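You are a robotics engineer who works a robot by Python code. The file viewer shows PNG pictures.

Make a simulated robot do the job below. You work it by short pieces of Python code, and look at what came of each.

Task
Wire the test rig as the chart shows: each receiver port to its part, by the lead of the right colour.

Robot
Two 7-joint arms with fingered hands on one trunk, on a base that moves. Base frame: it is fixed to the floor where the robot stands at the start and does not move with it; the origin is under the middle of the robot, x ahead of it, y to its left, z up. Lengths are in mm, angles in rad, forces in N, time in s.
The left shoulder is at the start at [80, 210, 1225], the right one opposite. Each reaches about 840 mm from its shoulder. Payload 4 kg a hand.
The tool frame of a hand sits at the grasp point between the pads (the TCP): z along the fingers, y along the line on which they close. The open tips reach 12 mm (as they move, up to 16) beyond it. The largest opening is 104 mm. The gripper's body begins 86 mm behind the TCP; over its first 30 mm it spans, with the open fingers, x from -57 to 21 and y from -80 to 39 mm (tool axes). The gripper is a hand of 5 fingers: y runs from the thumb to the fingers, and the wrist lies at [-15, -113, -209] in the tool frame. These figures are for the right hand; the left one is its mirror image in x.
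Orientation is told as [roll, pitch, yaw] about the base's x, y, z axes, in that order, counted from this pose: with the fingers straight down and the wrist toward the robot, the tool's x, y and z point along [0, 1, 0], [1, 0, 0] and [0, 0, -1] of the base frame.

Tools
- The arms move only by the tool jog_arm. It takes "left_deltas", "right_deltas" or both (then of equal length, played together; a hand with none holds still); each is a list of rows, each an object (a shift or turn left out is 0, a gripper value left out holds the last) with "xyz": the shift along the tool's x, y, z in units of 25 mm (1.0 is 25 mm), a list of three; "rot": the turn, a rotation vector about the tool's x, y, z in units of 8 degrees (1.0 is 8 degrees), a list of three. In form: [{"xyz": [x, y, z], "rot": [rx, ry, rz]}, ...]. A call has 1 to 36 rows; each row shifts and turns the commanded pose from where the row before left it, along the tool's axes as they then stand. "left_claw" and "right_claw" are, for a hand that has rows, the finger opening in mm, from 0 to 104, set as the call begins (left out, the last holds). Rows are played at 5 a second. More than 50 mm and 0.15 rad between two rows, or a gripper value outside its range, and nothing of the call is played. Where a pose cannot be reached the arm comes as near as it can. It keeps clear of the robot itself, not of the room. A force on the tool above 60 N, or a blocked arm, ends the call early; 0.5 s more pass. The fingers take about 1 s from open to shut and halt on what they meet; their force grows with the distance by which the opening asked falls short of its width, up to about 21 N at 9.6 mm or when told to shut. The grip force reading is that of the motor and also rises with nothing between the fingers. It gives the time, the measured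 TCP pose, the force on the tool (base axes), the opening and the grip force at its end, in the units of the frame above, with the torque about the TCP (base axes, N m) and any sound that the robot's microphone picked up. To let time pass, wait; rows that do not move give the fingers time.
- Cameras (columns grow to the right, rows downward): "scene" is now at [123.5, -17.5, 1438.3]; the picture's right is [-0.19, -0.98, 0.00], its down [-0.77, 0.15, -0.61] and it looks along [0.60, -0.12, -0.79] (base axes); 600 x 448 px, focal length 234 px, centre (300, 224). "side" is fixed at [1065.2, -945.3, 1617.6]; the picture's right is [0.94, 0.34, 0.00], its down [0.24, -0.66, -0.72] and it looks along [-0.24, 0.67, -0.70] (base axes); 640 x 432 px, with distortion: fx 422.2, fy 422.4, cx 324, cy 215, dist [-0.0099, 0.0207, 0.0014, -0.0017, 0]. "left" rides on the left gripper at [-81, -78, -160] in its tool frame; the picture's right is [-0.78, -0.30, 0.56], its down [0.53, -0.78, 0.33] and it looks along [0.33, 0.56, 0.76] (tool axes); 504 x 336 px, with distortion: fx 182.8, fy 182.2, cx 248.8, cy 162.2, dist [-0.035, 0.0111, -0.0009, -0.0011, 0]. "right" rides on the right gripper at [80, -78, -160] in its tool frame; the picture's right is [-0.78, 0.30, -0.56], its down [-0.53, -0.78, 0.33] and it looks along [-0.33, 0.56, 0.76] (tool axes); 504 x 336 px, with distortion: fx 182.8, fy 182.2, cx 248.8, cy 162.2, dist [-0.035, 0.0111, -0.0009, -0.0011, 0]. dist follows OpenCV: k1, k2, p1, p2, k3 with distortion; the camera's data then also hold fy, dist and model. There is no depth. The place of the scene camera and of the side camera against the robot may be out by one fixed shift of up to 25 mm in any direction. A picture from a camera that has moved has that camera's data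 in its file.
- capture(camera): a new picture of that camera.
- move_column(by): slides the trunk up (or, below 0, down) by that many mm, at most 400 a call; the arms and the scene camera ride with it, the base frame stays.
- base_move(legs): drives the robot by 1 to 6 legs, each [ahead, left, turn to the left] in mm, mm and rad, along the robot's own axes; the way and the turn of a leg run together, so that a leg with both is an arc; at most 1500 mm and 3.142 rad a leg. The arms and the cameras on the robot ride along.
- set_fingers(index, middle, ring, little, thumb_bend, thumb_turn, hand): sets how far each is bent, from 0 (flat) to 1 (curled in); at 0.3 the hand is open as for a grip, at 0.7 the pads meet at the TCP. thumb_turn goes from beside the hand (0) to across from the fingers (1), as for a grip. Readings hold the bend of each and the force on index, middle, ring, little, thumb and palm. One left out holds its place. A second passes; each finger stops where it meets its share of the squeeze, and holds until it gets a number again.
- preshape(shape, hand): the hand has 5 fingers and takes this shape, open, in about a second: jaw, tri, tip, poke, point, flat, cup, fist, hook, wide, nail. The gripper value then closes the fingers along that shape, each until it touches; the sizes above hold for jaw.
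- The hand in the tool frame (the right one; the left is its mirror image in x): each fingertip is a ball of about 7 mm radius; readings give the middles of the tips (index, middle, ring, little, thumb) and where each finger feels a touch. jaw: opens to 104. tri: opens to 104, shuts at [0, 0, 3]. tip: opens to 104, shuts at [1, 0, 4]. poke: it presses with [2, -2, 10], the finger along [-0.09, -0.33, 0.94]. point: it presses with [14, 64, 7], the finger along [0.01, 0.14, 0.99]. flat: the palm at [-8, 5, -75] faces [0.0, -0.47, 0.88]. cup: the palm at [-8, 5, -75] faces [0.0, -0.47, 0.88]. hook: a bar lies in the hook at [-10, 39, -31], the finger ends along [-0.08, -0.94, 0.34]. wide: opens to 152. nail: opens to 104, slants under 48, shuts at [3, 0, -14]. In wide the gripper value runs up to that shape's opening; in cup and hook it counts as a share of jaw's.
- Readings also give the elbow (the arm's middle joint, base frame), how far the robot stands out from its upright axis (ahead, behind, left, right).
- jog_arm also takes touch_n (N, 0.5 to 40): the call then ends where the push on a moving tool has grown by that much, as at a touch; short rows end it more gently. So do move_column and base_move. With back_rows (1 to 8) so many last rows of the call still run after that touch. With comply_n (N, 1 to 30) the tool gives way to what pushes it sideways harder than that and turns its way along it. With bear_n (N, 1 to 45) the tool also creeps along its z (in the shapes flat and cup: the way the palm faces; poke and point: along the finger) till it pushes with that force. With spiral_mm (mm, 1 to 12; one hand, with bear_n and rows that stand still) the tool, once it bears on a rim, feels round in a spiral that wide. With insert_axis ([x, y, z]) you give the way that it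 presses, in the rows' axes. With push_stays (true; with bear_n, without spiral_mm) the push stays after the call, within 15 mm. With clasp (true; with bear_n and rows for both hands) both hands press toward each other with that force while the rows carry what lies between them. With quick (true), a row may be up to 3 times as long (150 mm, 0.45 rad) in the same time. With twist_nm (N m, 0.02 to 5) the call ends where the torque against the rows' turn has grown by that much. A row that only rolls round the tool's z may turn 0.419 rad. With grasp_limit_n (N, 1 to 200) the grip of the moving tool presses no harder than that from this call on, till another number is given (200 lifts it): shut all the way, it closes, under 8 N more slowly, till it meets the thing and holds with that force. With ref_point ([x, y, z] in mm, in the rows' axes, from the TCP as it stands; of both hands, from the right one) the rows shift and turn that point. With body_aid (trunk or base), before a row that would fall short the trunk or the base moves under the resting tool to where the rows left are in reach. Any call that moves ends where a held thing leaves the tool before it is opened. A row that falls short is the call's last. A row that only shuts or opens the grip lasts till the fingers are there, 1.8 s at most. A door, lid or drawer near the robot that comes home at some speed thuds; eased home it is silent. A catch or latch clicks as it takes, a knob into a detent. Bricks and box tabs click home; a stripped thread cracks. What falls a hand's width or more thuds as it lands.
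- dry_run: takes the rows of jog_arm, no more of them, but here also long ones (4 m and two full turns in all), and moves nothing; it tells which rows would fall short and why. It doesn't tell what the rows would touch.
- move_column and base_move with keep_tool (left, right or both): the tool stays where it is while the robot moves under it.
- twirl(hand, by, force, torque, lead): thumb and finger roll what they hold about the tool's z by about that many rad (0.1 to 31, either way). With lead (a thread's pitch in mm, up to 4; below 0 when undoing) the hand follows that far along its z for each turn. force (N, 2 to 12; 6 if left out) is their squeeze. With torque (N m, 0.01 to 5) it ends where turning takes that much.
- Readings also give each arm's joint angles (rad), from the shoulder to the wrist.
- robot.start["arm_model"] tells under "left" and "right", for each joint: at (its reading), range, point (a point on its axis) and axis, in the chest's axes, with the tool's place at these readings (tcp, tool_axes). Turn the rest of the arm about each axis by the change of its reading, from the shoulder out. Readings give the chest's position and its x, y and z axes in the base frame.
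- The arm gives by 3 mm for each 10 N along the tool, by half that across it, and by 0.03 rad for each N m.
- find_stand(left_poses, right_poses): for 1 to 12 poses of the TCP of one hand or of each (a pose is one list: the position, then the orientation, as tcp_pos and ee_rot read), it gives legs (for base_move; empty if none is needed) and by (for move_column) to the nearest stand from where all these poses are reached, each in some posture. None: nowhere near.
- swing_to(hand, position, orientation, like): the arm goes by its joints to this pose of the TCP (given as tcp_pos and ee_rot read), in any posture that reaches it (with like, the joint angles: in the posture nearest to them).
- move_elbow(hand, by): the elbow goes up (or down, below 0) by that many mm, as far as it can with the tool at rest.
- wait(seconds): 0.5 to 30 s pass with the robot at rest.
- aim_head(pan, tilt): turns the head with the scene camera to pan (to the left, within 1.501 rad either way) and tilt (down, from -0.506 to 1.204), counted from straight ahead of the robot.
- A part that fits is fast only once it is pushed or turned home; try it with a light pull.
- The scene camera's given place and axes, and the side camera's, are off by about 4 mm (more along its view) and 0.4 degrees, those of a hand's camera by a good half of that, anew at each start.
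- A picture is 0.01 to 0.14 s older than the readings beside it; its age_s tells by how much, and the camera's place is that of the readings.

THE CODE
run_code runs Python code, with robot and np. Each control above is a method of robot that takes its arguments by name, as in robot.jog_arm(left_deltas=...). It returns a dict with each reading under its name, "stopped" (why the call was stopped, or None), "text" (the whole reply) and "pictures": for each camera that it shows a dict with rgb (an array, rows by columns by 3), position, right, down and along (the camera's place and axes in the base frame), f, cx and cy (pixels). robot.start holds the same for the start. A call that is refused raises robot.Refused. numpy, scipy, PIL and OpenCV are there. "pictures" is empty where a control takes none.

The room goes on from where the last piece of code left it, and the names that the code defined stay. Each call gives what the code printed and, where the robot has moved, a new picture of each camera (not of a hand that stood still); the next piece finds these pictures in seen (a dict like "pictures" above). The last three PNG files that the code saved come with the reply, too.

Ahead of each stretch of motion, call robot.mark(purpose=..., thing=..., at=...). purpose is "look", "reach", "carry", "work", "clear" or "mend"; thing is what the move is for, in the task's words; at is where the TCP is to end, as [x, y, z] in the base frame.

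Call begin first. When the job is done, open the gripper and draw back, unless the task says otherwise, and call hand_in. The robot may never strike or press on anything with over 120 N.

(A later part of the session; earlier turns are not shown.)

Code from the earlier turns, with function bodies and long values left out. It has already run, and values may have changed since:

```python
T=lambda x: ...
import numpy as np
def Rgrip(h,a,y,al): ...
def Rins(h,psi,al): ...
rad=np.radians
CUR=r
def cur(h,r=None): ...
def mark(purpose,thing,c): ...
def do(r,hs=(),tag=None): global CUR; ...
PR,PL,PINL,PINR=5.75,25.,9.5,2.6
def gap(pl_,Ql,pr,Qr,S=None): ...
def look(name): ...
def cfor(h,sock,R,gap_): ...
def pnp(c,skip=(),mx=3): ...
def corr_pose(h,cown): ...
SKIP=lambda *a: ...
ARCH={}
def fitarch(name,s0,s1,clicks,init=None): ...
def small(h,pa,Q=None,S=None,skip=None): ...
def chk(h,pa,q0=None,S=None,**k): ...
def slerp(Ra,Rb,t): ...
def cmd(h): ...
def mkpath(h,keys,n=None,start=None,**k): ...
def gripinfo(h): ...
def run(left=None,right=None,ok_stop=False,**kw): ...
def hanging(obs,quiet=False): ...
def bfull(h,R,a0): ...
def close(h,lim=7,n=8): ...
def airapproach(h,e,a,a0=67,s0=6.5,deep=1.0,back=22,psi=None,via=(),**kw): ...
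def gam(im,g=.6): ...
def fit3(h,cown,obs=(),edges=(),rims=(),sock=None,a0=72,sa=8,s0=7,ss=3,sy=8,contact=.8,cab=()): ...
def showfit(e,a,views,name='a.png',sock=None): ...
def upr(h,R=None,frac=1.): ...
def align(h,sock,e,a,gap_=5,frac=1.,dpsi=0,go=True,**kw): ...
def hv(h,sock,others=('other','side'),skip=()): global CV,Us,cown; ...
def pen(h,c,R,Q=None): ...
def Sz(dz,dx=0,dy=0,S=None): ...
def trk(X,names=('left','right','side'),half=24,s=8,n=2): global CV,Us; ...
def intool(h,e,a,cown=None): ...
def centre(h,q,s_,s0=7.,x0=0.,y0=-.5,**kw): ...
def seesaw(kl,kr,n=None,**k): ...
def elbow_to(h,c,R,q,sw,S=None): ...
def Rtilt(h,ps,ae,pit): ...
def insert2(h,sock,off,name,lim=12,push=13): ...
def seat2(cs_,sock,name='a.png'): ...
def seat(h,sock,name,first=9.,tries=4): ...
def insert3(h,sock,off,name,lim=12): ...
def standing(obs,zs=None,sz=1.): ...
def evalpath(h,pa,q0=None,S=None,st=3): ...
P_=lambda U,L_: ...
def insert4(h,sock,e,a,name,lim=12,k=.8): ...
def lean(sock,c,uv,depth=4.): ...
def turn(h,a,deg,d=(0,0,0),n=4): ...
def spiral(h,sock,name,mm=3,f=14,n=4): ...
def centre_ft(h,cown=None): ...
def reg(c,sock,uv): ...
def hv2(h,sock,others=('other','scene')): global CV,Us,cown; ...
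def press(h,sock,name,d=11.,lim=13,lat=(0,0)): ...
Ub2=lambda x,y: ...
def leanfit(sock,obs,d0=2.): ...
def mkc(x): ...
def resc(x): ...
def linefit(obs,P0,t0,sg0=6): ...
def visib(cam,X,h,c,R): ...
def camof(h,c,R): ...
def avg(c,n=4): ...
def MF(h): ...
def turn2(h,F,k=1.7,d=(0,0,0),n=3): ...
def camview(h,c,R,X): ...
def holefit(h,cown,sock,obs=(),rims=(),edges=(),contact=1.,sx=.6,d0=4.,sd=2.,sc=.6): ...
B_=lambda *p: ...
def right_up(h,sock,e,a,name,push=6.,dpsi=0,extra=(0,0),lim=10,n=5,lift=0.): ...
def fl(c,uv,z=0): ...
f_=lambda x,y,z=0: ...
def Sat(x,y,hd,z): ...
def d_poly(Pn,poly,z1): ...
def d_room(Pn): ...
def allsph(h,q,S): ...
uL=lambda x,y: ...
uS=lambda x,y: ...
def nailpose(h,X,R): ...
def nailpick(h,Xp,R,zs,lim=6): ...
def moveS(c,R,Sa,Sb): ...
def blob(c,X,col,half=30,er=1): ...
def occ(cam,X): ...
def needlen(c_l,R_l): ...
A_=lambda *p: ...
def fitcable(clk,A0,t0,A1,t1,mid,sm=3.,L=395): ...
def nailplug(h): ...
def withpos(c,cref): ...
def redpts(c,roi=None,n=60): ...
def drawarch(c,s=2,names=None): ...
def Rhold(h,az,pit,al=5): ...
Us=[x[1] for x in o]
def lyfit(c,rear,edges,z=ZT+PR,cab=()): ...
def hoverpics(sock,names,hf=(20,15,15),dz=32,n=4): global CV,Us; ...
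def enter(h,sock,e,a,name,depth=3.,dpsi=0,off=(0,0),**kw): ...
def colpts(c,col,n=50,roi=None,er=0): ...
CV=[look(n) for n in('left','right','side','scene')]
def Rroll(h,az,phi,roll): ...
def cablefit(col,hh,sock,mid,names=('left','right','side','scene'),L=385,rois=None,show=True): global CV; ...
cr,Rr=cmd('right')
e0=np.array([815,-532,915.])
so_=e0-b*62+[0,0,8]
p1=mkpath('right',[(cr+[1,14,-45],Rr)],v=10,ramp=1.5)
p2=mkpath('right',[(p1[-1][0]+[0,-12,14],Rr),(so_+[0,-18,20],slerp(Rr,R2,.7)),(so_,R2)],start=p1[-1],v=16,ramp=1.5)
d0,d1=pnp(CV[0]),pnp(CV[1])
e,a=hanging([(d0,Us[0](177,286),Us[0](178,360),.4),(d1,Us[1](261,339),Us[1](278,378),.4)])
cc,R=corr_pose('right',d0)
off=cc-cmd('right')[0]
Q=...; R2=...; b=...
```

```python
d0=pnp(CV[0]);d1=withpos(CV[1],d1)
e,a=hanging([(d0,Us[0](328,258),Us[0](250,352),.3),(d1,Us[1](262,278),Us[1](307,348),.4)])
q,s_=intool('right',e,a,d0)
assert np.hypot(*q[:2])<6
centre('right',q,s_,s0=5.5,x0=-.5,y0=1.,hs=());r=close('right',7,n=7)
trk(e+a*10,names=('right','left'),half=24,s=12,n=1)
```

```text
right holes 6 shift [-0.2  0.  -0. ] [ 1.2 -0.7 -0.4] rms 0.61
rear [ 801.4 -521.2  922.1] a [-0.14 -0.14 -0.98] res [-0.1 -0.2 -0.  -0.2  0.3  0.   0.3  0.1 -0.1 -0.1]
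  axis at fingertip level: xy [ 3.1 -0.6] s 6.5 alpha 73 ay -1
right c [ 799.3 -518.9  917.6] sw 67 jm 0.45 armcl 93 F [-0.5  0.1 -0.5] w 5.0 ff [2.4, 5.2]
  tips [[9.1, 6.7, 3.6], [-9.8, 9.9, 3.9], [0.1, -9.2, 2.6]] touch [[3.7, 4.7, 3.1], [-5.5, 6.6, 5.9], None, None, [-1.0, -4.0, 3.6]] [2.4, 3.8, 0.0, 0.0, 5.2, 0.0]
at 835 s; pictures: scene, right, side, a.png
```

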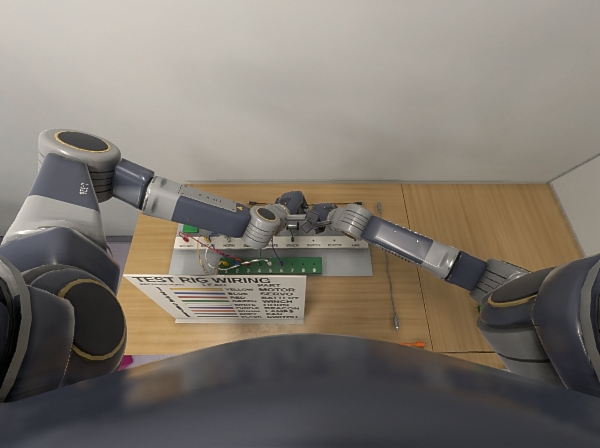

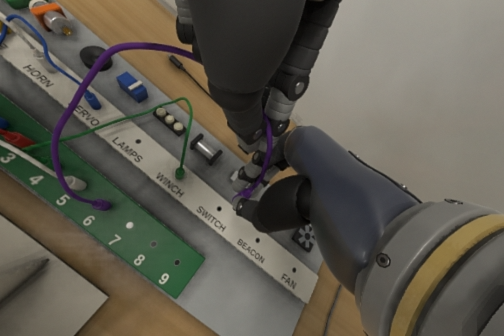

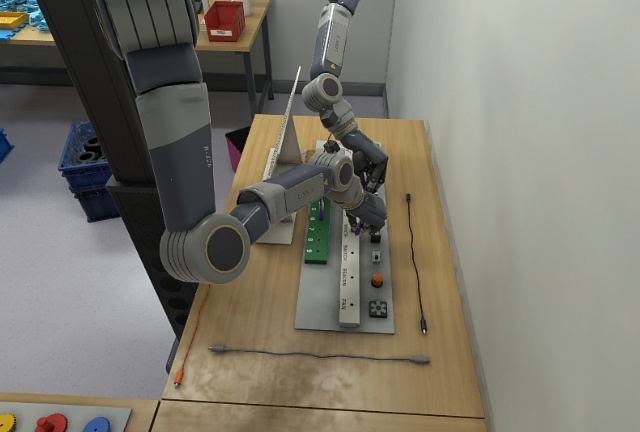

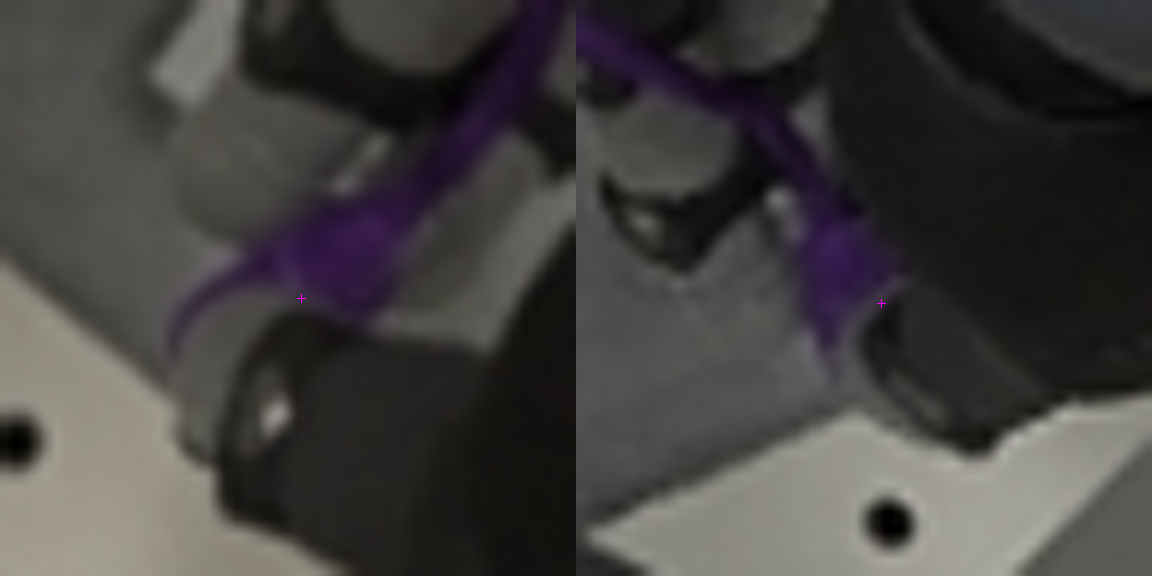

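```python
d0=pnp(CV[0]);d1=withpos(CV[1],d1)
e,a=fit3('right',d0,obs=[(d0,Us[0](345,262),0,.3),(d1,Us[1](275,265),0,.6)],edges=[(d0,Us[0](270,232),.3),(d0,Us[0](205,283),.3)],rims=[(d0,Us[0](166,345),PL,.4)],a0=75,s0=6,sy=5,contact=1.2)
cl,Rl=cmd('left');pl=mkpath('left',[(cl-Rl[:,2]*32+[0,0,4],Rl),(cl+[10,60,70],Rl)],v=18);Ql=chk('left',pl)
mark('clear','purple lead',pl[-1][0]);r=run(left=[(cl,Rl)]*2+pl,left_claw=34)
R3=upr('right',Rins('right',rad(22),rad(75)));c3=cfor('right','BEACON',R3,27);cr,Rr=cmd('right')
pr=mkpath('right',[(c3+[2,22,28],slerp(Rr,R3,.8)),(c3,R3)],v=13);Q=chk('right',pr)
mark('carry','purple lead to BEACON',c3);r=run(right=pr+pr[-1:]);gripinfo('right')
hoverpics('BEACON',('right','left','side'),hf=(20,15,15),dz=28)
```

```text
right holes 6 shift [ 0.7  0.6 -0.2] [ 0.6 -1.  -2.2] rms 0.1
right alpha 82.5 ay -3.7 s 4.2 rear(tool) [-2.5  1.3 -1. ] a [-0.22  0.01 -0.98] tip-hole  sd [1.  0.5 1.4] 
  res [-0.2 -0.4 -0.2  0.4  0.2 -0.3  0.3  1.9  0.6  0.1 -0.6  0.9 -0.7]
left n 8 armcl 58 handcl 80 jm 0.26 err 0.0 sw [119, 118, 117] qend [ 0.66  1.41 -2.31  2.01  0.11 -0.82  2.25]
  rig 160@0 table 202 {}
left c [ 823.9 -428.9 1063.7] sw 118 jm 0.25 armcl 117 F [-0.5  0.9 -0.3] w 34.1 ff [0.0, 0.1]
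  err {'left': [-1.1, -0.1, 0.4]}
right n 9 armcl 95 handcl 68 jm 0.12 err 0.0 sw [69, 69, 67] qend [ 1.44  0.72 -2.45  1.56 -0.06 -0.38  0.97]
  rig 54@8 table 87 {}
right c [ 790.6 -593.4  879.3] sw 67 jm 0.12 armcl 150 F [-0.3 -0.4  0.8] w 6.4 ff [2.1, 5.3]
  err {'right': [1.0, -0.7, -1.0]}
  tips [[7.9, 6.5, 4.1], [-8.2, 9.2, 2.7], [0.4, -10.2, 2.5]] touch [[4.2, 5.4, 3.2], [-6.3, 5.4, 4.6], None, None, [-0.9, -3.9, 3.4]] [2.1, 4.4, 0.1, 0.0, 5.3, 0.0]
at 840 s; pictures: scene, right, left, side, a.png
```

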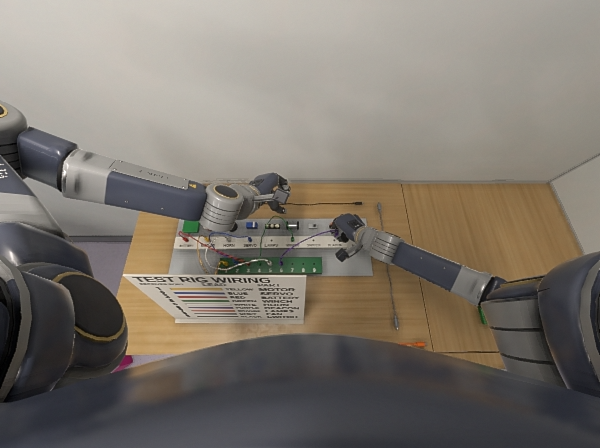

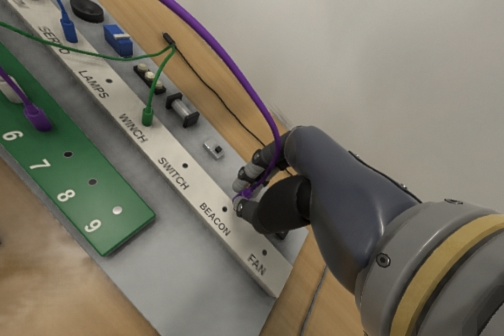

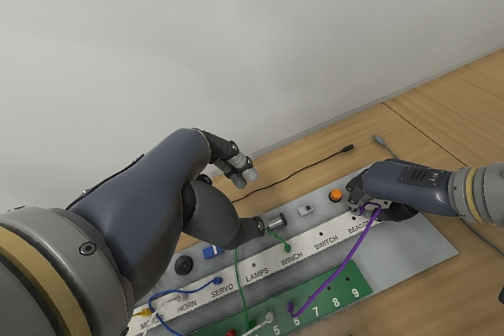

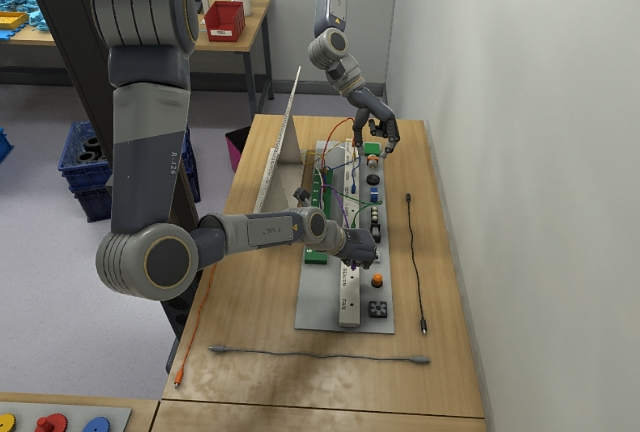

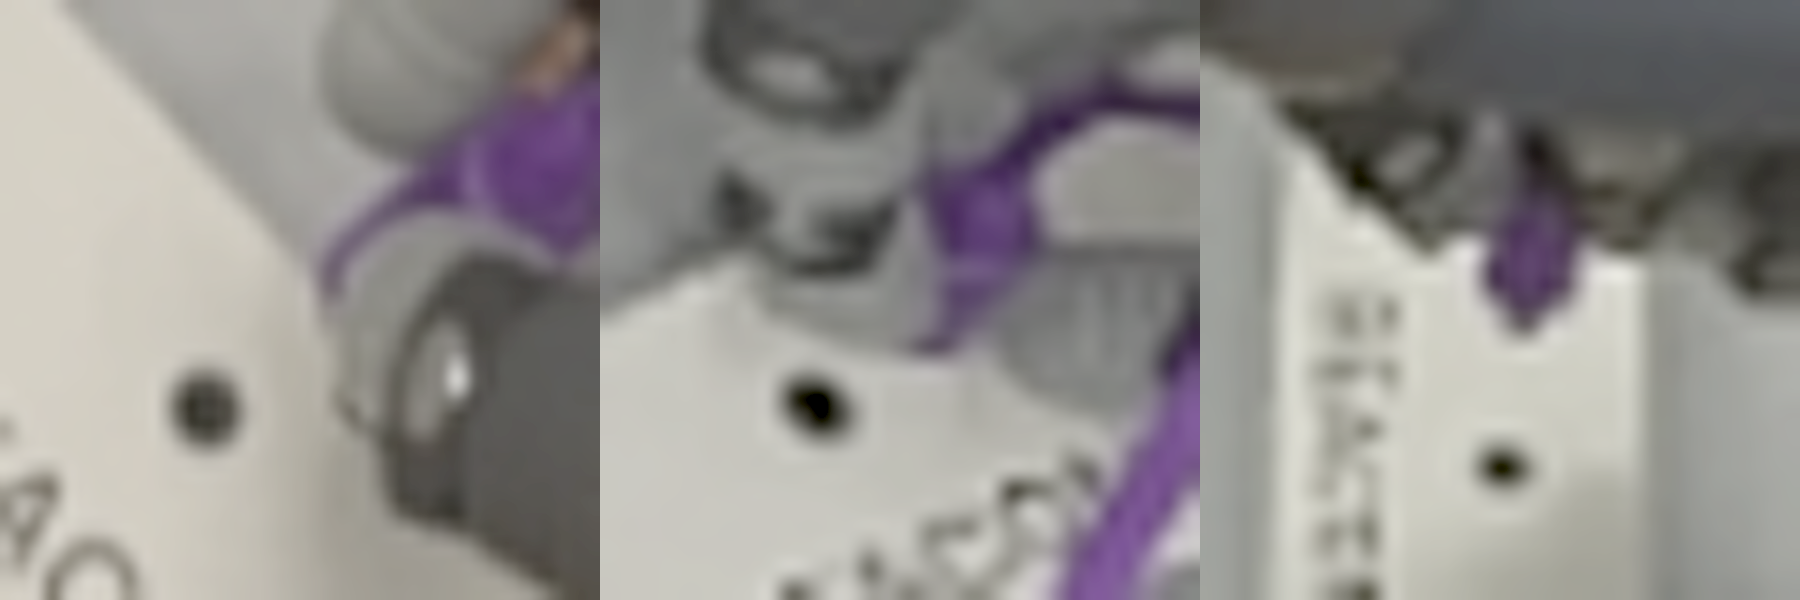

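```python
c0=reg(CV[0],'BEACON',Us[0](207,410));c1=reg(CV[1],'BEACON',Us[1](218,405));c2=reg(CV[2],'BEACON',Us[2](302,467))
e,a=fit3('right',c0,obs=[(c0,Us[0](548,168),0,.4),(c1,Us[1](385,222),0,.4),(c2,Us[2](330,272),PL,.4),(c2,Us[2](325,320),PL+PINL,.4)],edges=[(c0,Us[0](440,146),.25),(c0,Us[0](368,208),.3)],rims=[(c0,Us[0](323,287),PL,.3),(c1,Us[1](330,356),PL,.4)],sock='BEACON',a0=80,s0=5,contact=1.2)
showfit(e,a,[(c0,20,15),(c1,15,20),(c2,15,20)],sock='BEACON')
```

```text
reg shift [-0.4  1.9 -0.4]
reg shift [-0.2 -2.4  0.9]
reg shift [-0.   0.2  0.1]
right alpha 81.2 ay -4.7 s 6.0 rear(tool) [-3.   1.7 -3. ] a [-0.01 -0.03 -1.  ] tip-hole [ 0.8 -0.3 27.5] sd [0.5 0.5 0.6] 
  res [-0.8 -0.1  0.4 -0.2 -0.5 -0.1 -0.5  0.6 -0.3 -0.6  0.7 -0.2  3.1 -0.5  0.5  0.3  0.2 -0.6]
at 840 s; pictures: a.png
```

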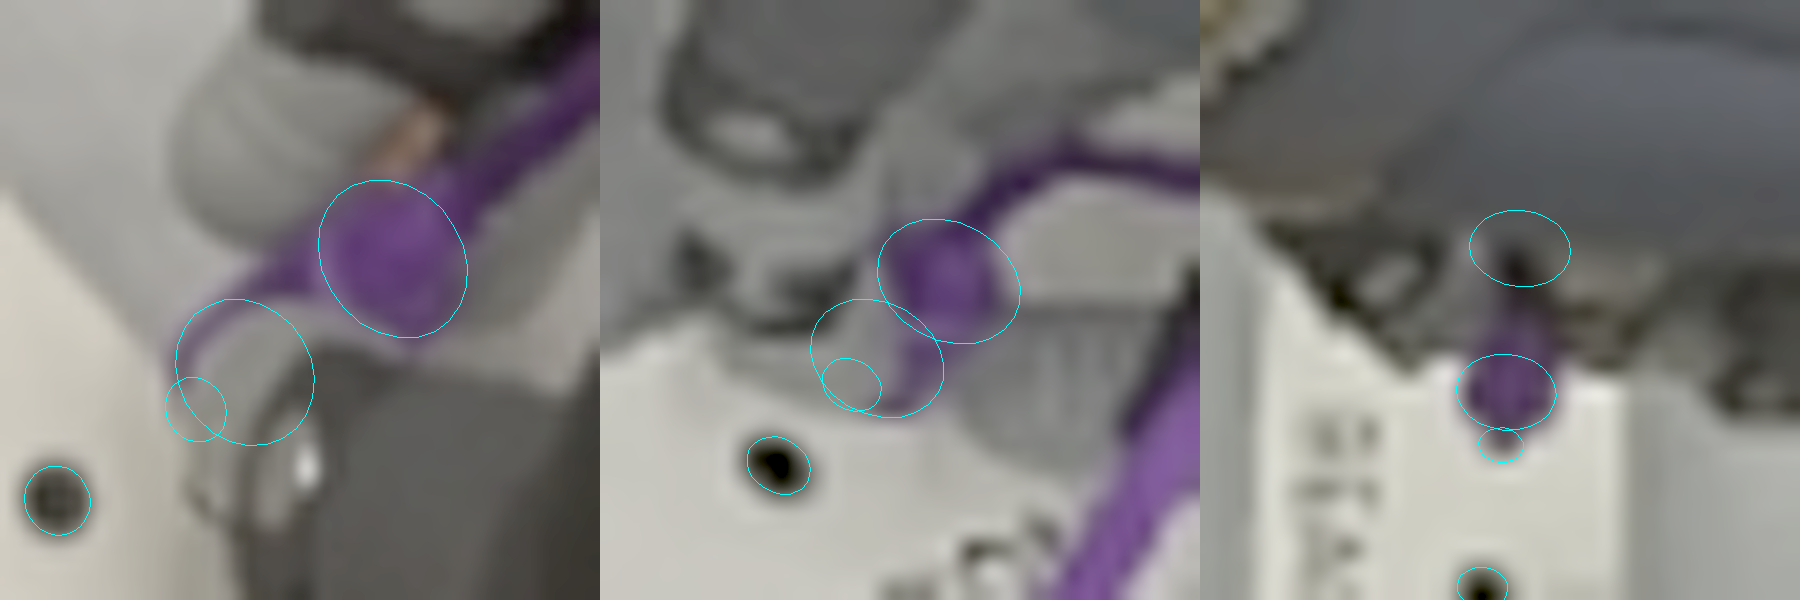

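```python
r,F,d=enter('right','BEACON',e,a,'purple',depth=4.5);gripinfo('right')
hoverpics('BEACON',('right','left','side'),hf=(20,15,15),dz=18)
```

```text
NOTE ['stopped in row 20 (right hand): touch']
enter: stopped stopped in row 20 (right hand) depth 2.8 F [-0.5 -0.5  1.7] MF [ 0.53 -0.05  4.78] [3.3, 6.6, 0.0, 0.0, 5.9, 0.0] hcl 84 
  tips [[7.3, 6.7, 3.0], [-8.2, 9.2, 2.7], [0.1, -9.3, 3.0]] touch [[4.2, 4.8, 2.3], [-7.0, 5.1, 5.9], None, None, [-1.0, -4.3, 2.8]] [3.3, 6.6, 0.0, 0.0, 5.9, 0.0]
at 845 s; pictures: scene, right, side, a.png
```

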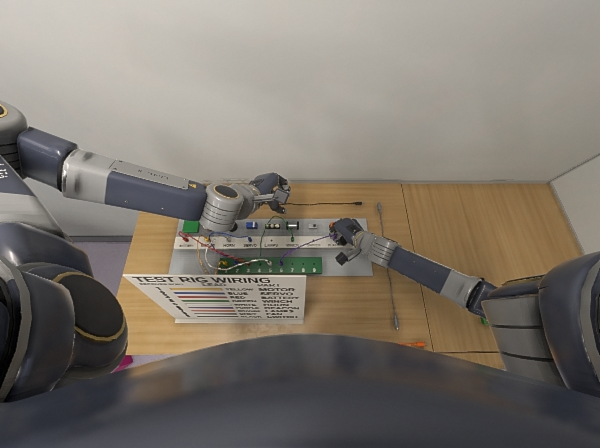

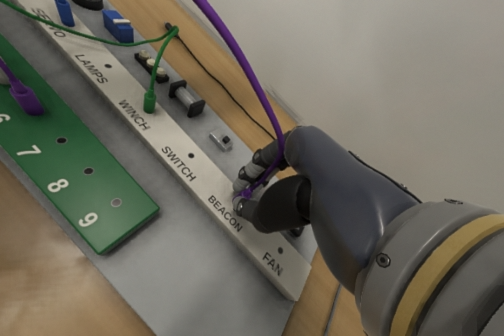

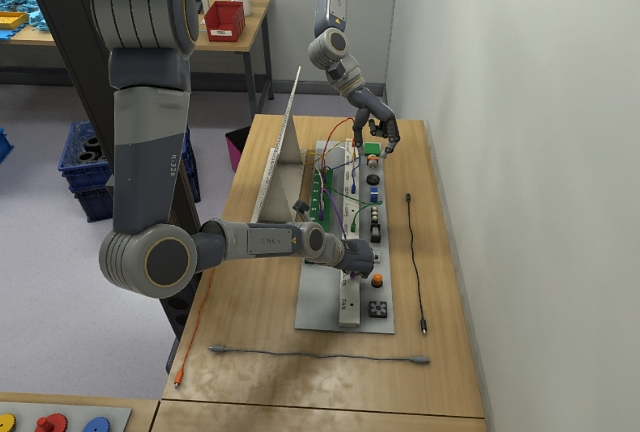

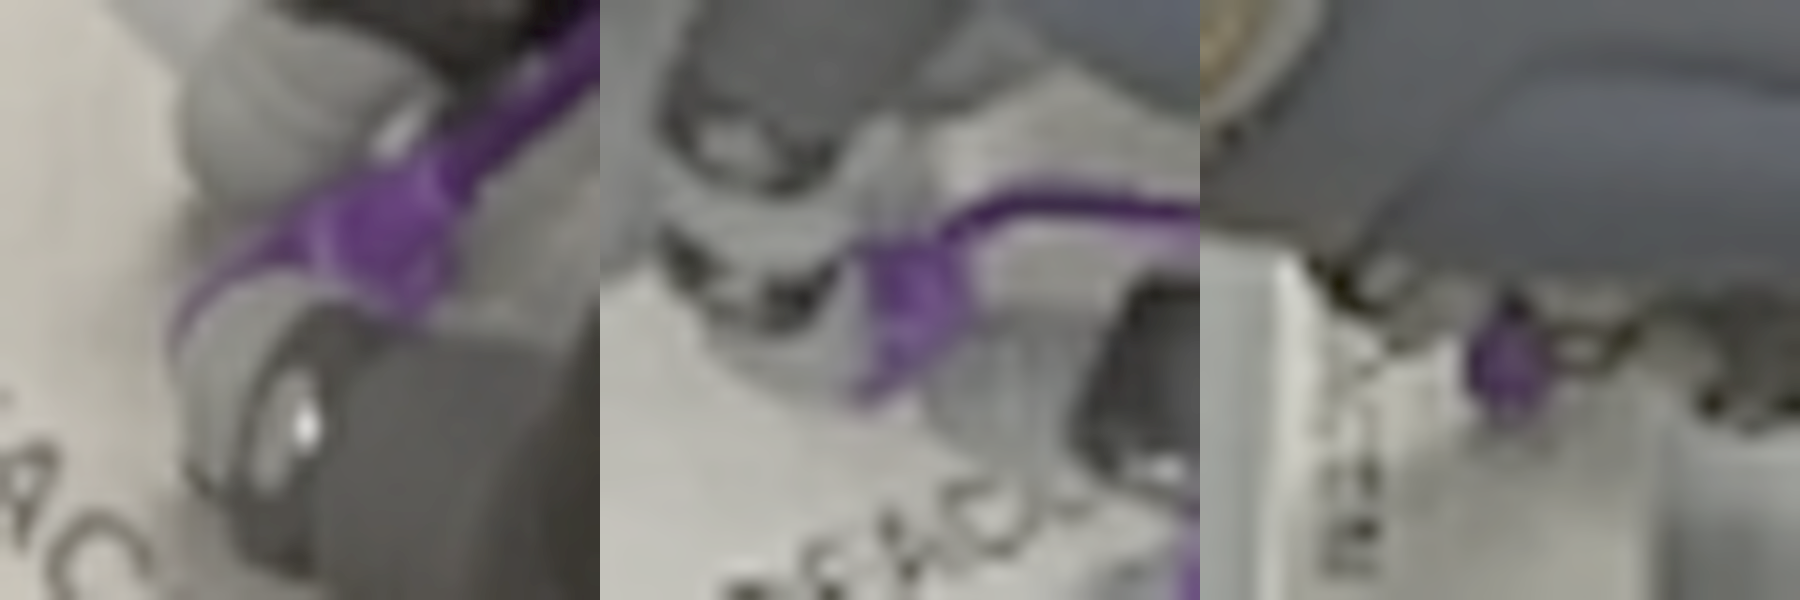

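```python
d0=pnp(CV[0],skip=SKIP('BEACON'));d1=withpos(CV[1],c1);d2=withpos(CV[2],c2)
e,a=holefit('right',d0,'BEACON',obs=[(d0,Us[0](386,240),0,.25),(d1,Us[1](322,292),0,.4),(d2,Us[2](310,372),PL,.4)],rims=[(d0,Us[0](170,345),PL,.3),(d1,Us[1](265,410),PL,.4)],edges=[(d0,Us[0](290,212),.25),(d0,Us[0](215,268),.25)],d0=3,sd=1.2,sc=.8,sx=.6,contact=2)
showfit(e,a,[(d0,20,15),(d1,15,20),(d2,15,20)],sock='BEACON')
```

```text
right holes 4 shift [-0.2  0.5 -0.9] [ 3.8 -2.  -1.4] rms 0.06
tip-hole [ 0.1  0.4 -3.3] rear-hole [-0.6  0.3 31.2] lean 1.1 camoff [-0.3  0.1  0.1] s 6.1 alpha 81 ay -3 sd [0.44 0.44 0.77 0.02 0.01] 
 res [-0.2  0.   0.5 -0.3 -0.8  0.   0.2  0.2 -0.5  0.5  0.7 -0.2  0.8  0.1  0.6 -0.2 -0.3  0.2  0.1]
at 845 s; pictures: a.png
```

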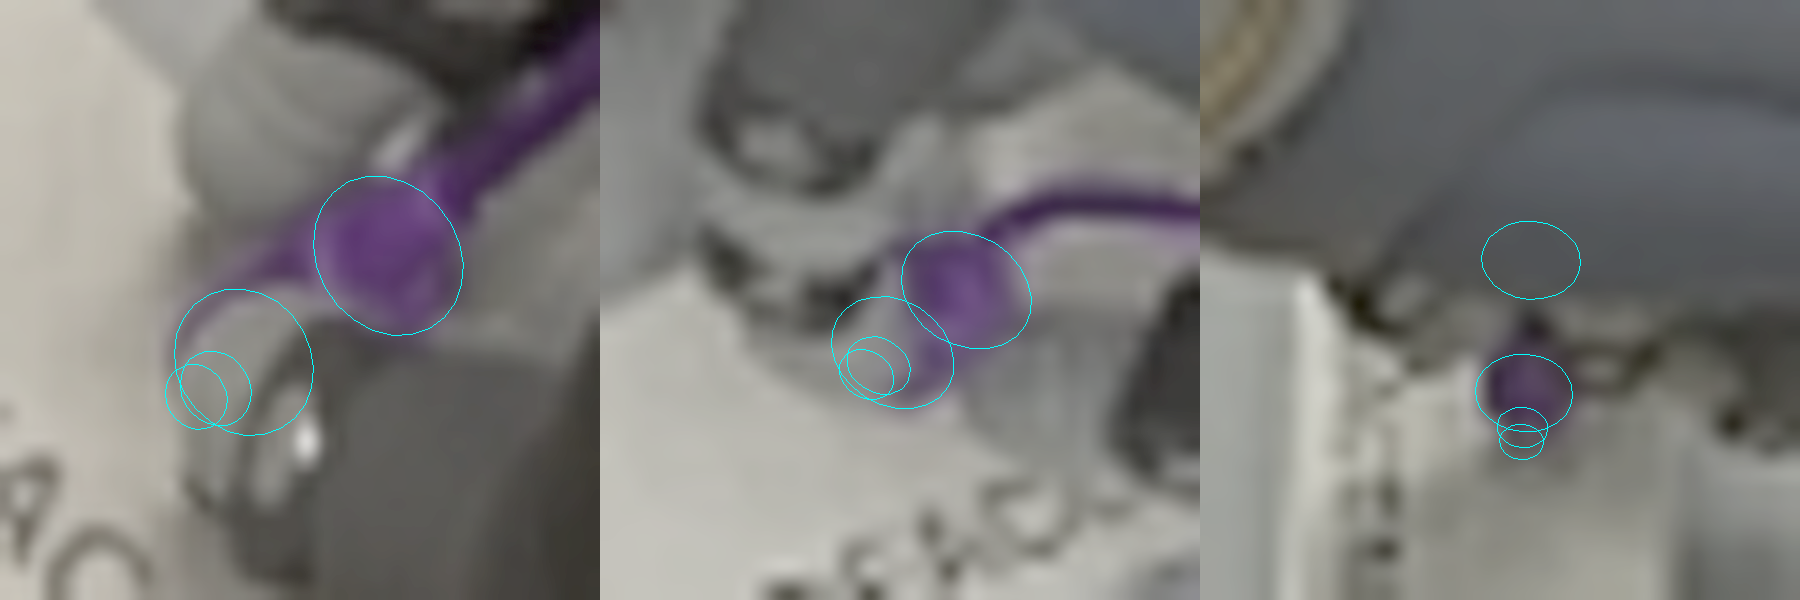

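```python
ok=right_up('right','BEACON',e,a,'purple',push=10,extra=(-.55,-.15),lim=11,n=3);gripinfo('right')
hoverpics('BEACON',('right','left','side'),hf=(20,15,15),dz=18)
```

```text
move [-0.  -0.1  0.1] hcl 88
no snap MF [-0.86 -1.46 12.14] z 22.5 [2.6, 9.6, 0.0, 0.0, 11.5, 0.0] 
  tips [[8.2, 3.6, 2.2], [-9.2, 9.3, 3.2], [0.6, -8.2, 2.1]] touch [[4.9, 3.8, 0.0], [-6.4, 7.2, 6.5], None, None, [-0.9, -3.7, 2.9]] [2.6, 9.6, 0.0, 0.0, 11.5, 0.0]
at 848 s; pictures: scene, right, side, a.png
```

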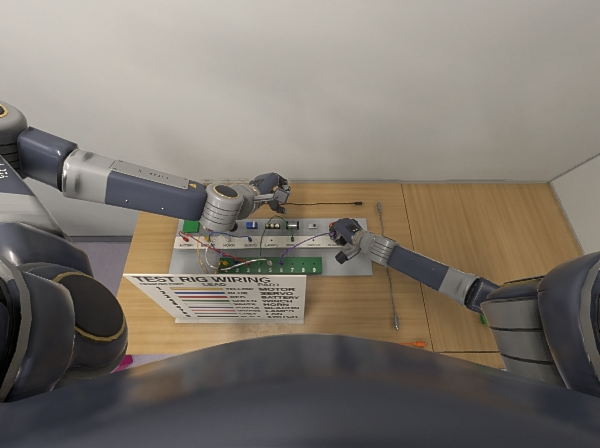

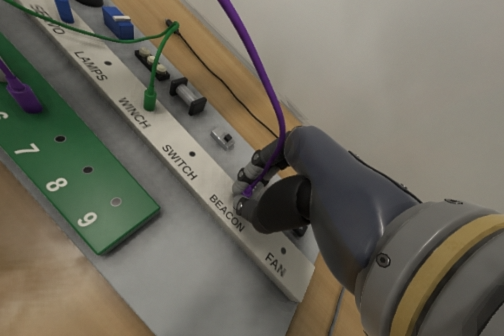

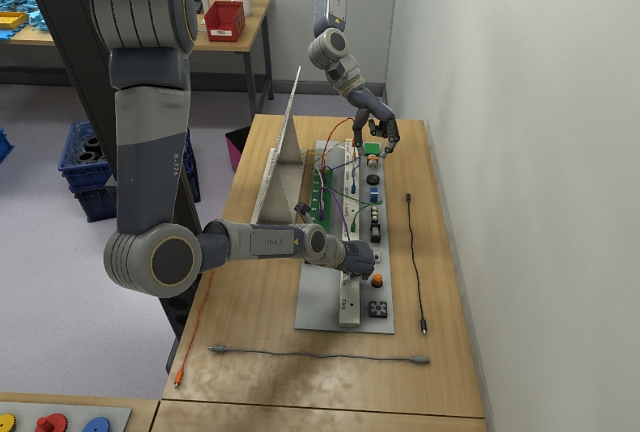

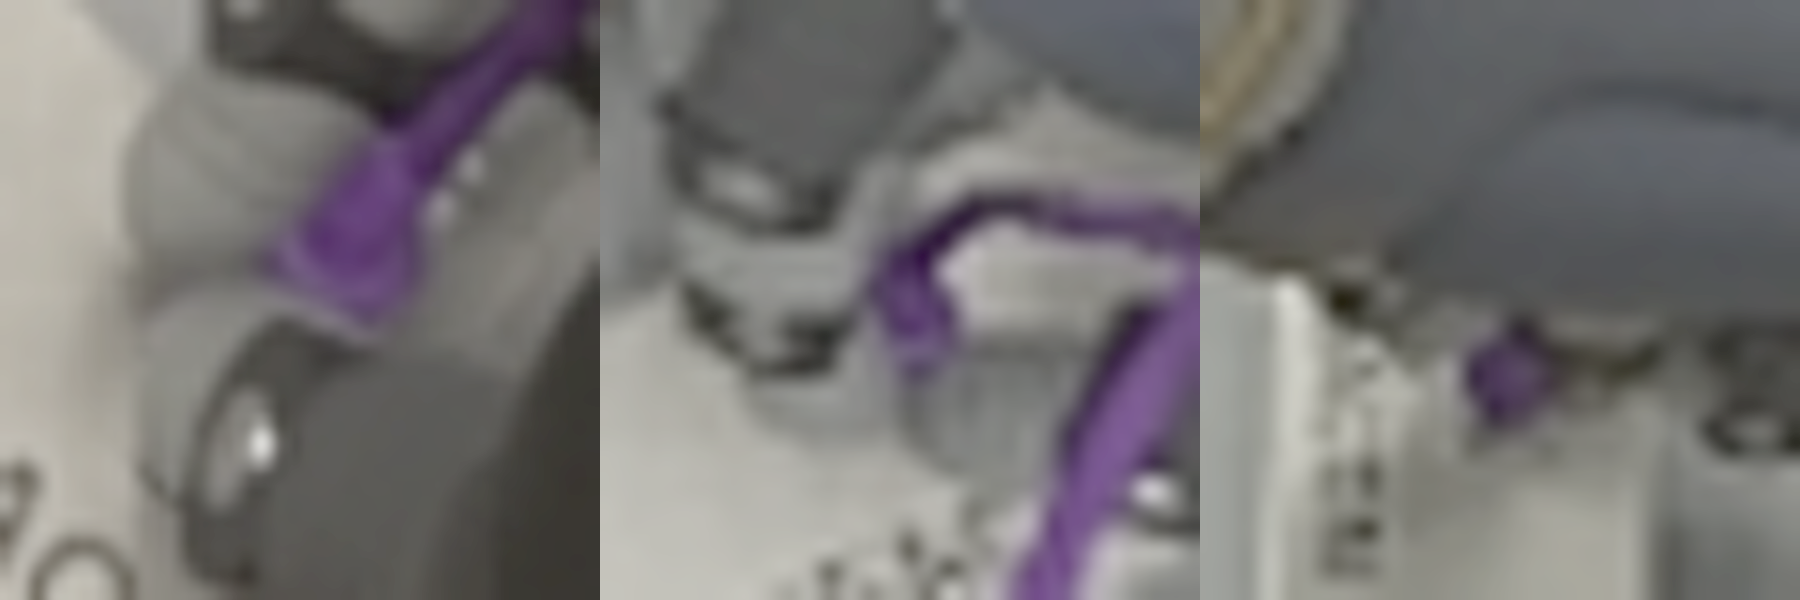

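```python
d0=pnp(CV[0],skip=SKIP('BEACON'));d1=withpos(CV[1],c1);d2=withpos(CV[2],c2)
e,a=holefit('right',d0,'BEACON',obs=[(d0,Us[0](350,245),0,.25),(d1,Us[1](298,310),0,.6),(d2,Us[2](310,378),PL,.4)],rims=[(d0,Us[0](372,328),0,.3),(d0,Us[0](418,262),0,.3),(d1,Us[1](356,325),0,.4)],d0=3.5,sd=1.2,sc=.8,sx=.5,contact=2)
showfit(e,a,[(d0,20,15),(d1,15,20),(d2,15,20)],sock='BEACON')
```

```text
right holes 4 shift [0.6 0.6 0.5] [ 2.4 -1.4 -0.8] rms 0.03
tip-hole [ 0.1  0.1 -5.6] rear-hole [ 1.4  2.9 28.7] lean 5.1 camoff [-1.  -0.9 -0.8] s 4.9 alpha 77 ay -8 sd [0.47 0.48 0.78 0.02 0.02] 
 res [-0.8  0.2  0.2 -0.1 -0.3  0.4  1.1 -1.2 -1.4  1.   1.  -0.2  0.1  0.3 -1.8 -1.2 -1.2 -1. ]
at 848 s; pictures: a.png
```

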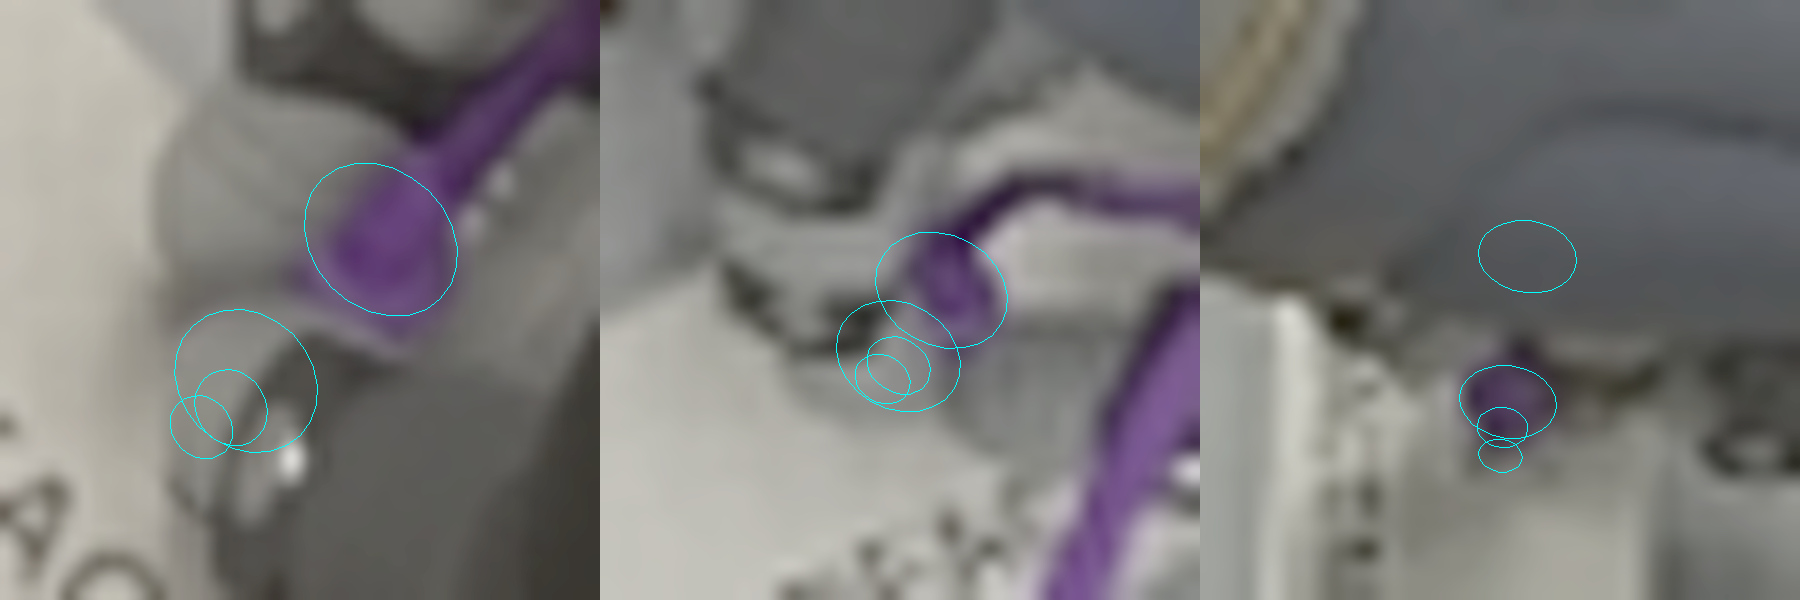

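```python
ok=right_up('right','BEACON',e,a,'purple',push=2,extra=(0,0),lim=11,n=5);gripinfo('right')
hoverpics('BEACON',('right','left','side'),hf=(20,15,15),dz=18)
```

```text
move [-1.1 -2.4  0.3] hcl 99
NOTE ['heard: snap']
SNAP MF [ 0.01 -0.87  8.03] z 17.3 [3.6, 10.3, 0.1, 0.0, 10.0, 0.0] 
  tips [[7.7, 2.5, 2.7], [-9.0, 10.8, 4.2], [-0.3, -8.0, 2.3]] touch [[5.6, 3.8, -0.6], [-4.5, 7.1, 7.1], None, None, [0.4, -3.0, 2.8]] [3.6, 10.3, 0.1, 0.0, 10.0, 0.0]
at 850 s; pictures: scene, right, side, a.png
```

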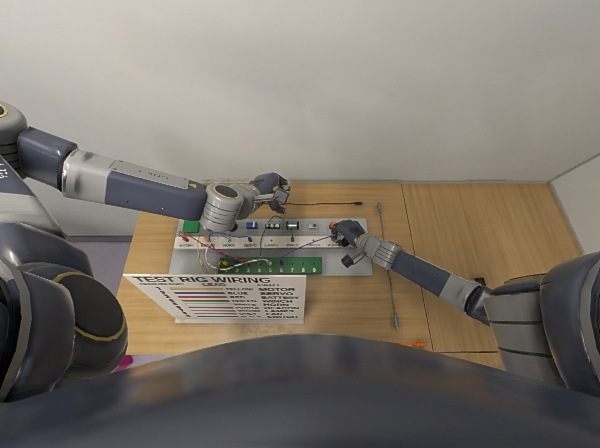

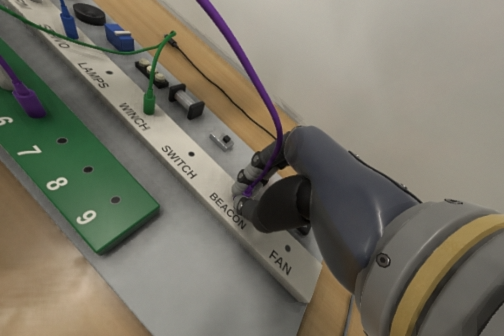

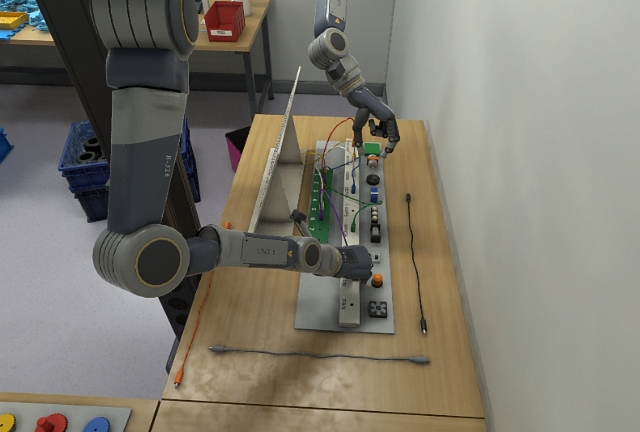

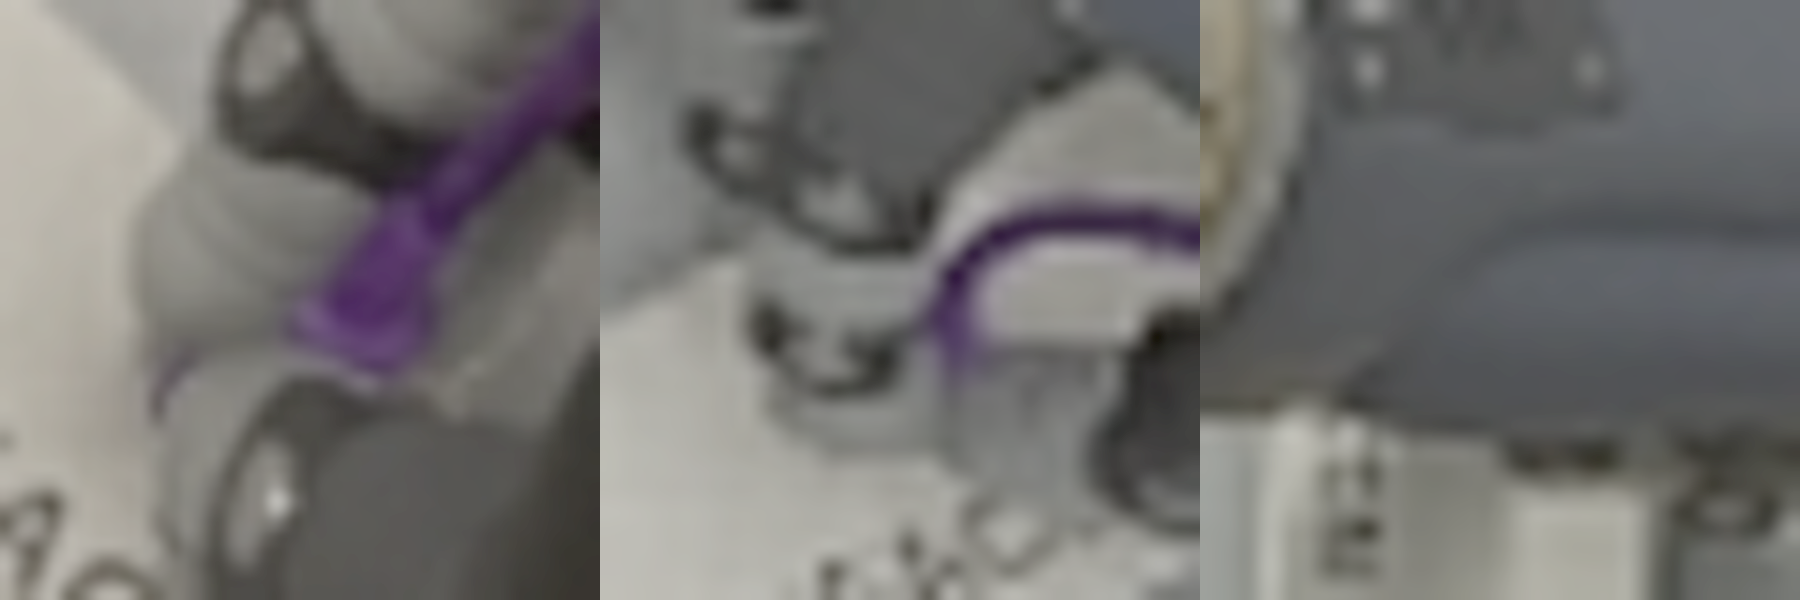

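```python
def letgo(h,name,al=78,far=(35,42),claw=20,side=(0,0,0),more=()):
    c_,R_=cmd(h);b=bfull(h,R_,al);b[2]=0;b/=np.linalg.norm(b)
    p0=[(c_+[0,0,1],R_),(c_+[0,0,2],R_),(c_+[0,0,3],R_),(c_+[0,0,3],R_)]
    pa=p0+mkpath(h,[(c_-b*6+[0,0,14],R_),(c_-b*far[0]+[0,0,far[1]]+side,R_)]+list(more),start=p0[-1],v=16);Q=chk(h,pa)
    mark('clear',name+' lead',pa[-1][0]);return run(**{h:pa,h+'_claw':claw})
r=letgo('right','purple',far=(45,55))
CV=[avg(look(n),4) for n in('right','left','side')];seat2(CV,'BEACON','a.png');seat2(CV[:2],6,'b.png')
fitarch('purple',6,'BEACON',[(c,colpts(c,'purple',40)) for c in CV[:2]]+[(CV[2],colpts(CV[2],'purple',20,(310,160,370,280)))],init=[0,0,140])
```

```text
right n 11 armcl 171 handcl 99 jm 0.1 err 0.0 sw [61, 62, 67, 71] qend [ 1.44  0.87 -2.44  1.5   0.04 -0.12  1.02]
  rig 9@0 table 47 {}
right c [ 805.5 -636.9  892.6] sw 71 jm 0.13 armcl 215 F [ 0.1 -0.2  0.1] w 20.1 ff [0.0, 0.1]
  err {'right': [1.4, 0.6, 0.2]}
right holes 5 shift [ 1.2  0.8 -0.6] [ 3.  -1.8 -1.8] rms 0.06
left holes 5 shift [-0.2 -1.7  0.2] [-0.5 -1.   2.1] rms 0.19
side holes 2 shift [-0.2  0.5 -0.1] [-0.1 -0.2 -1.3] rms 0.04
right holes 5 shift [ 1.2  0.8 -0.6] [ 3.  -1.8 -1.8] rms 0.06
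left holes 5 shift [-0.2 -1.7  0.2] [-0.5 -1.   2.1] rms 0.19
purple rms px 2.0 [[703, -402, 885], [705, -417, 933], [720, -466, 972], [735, -510, 984], [742, -527, 979], [742, -525, 976], [750, -545, 972], [769, -580, 942]]
at 853 s; pictures: scene, right, side, a.png, b.png
```

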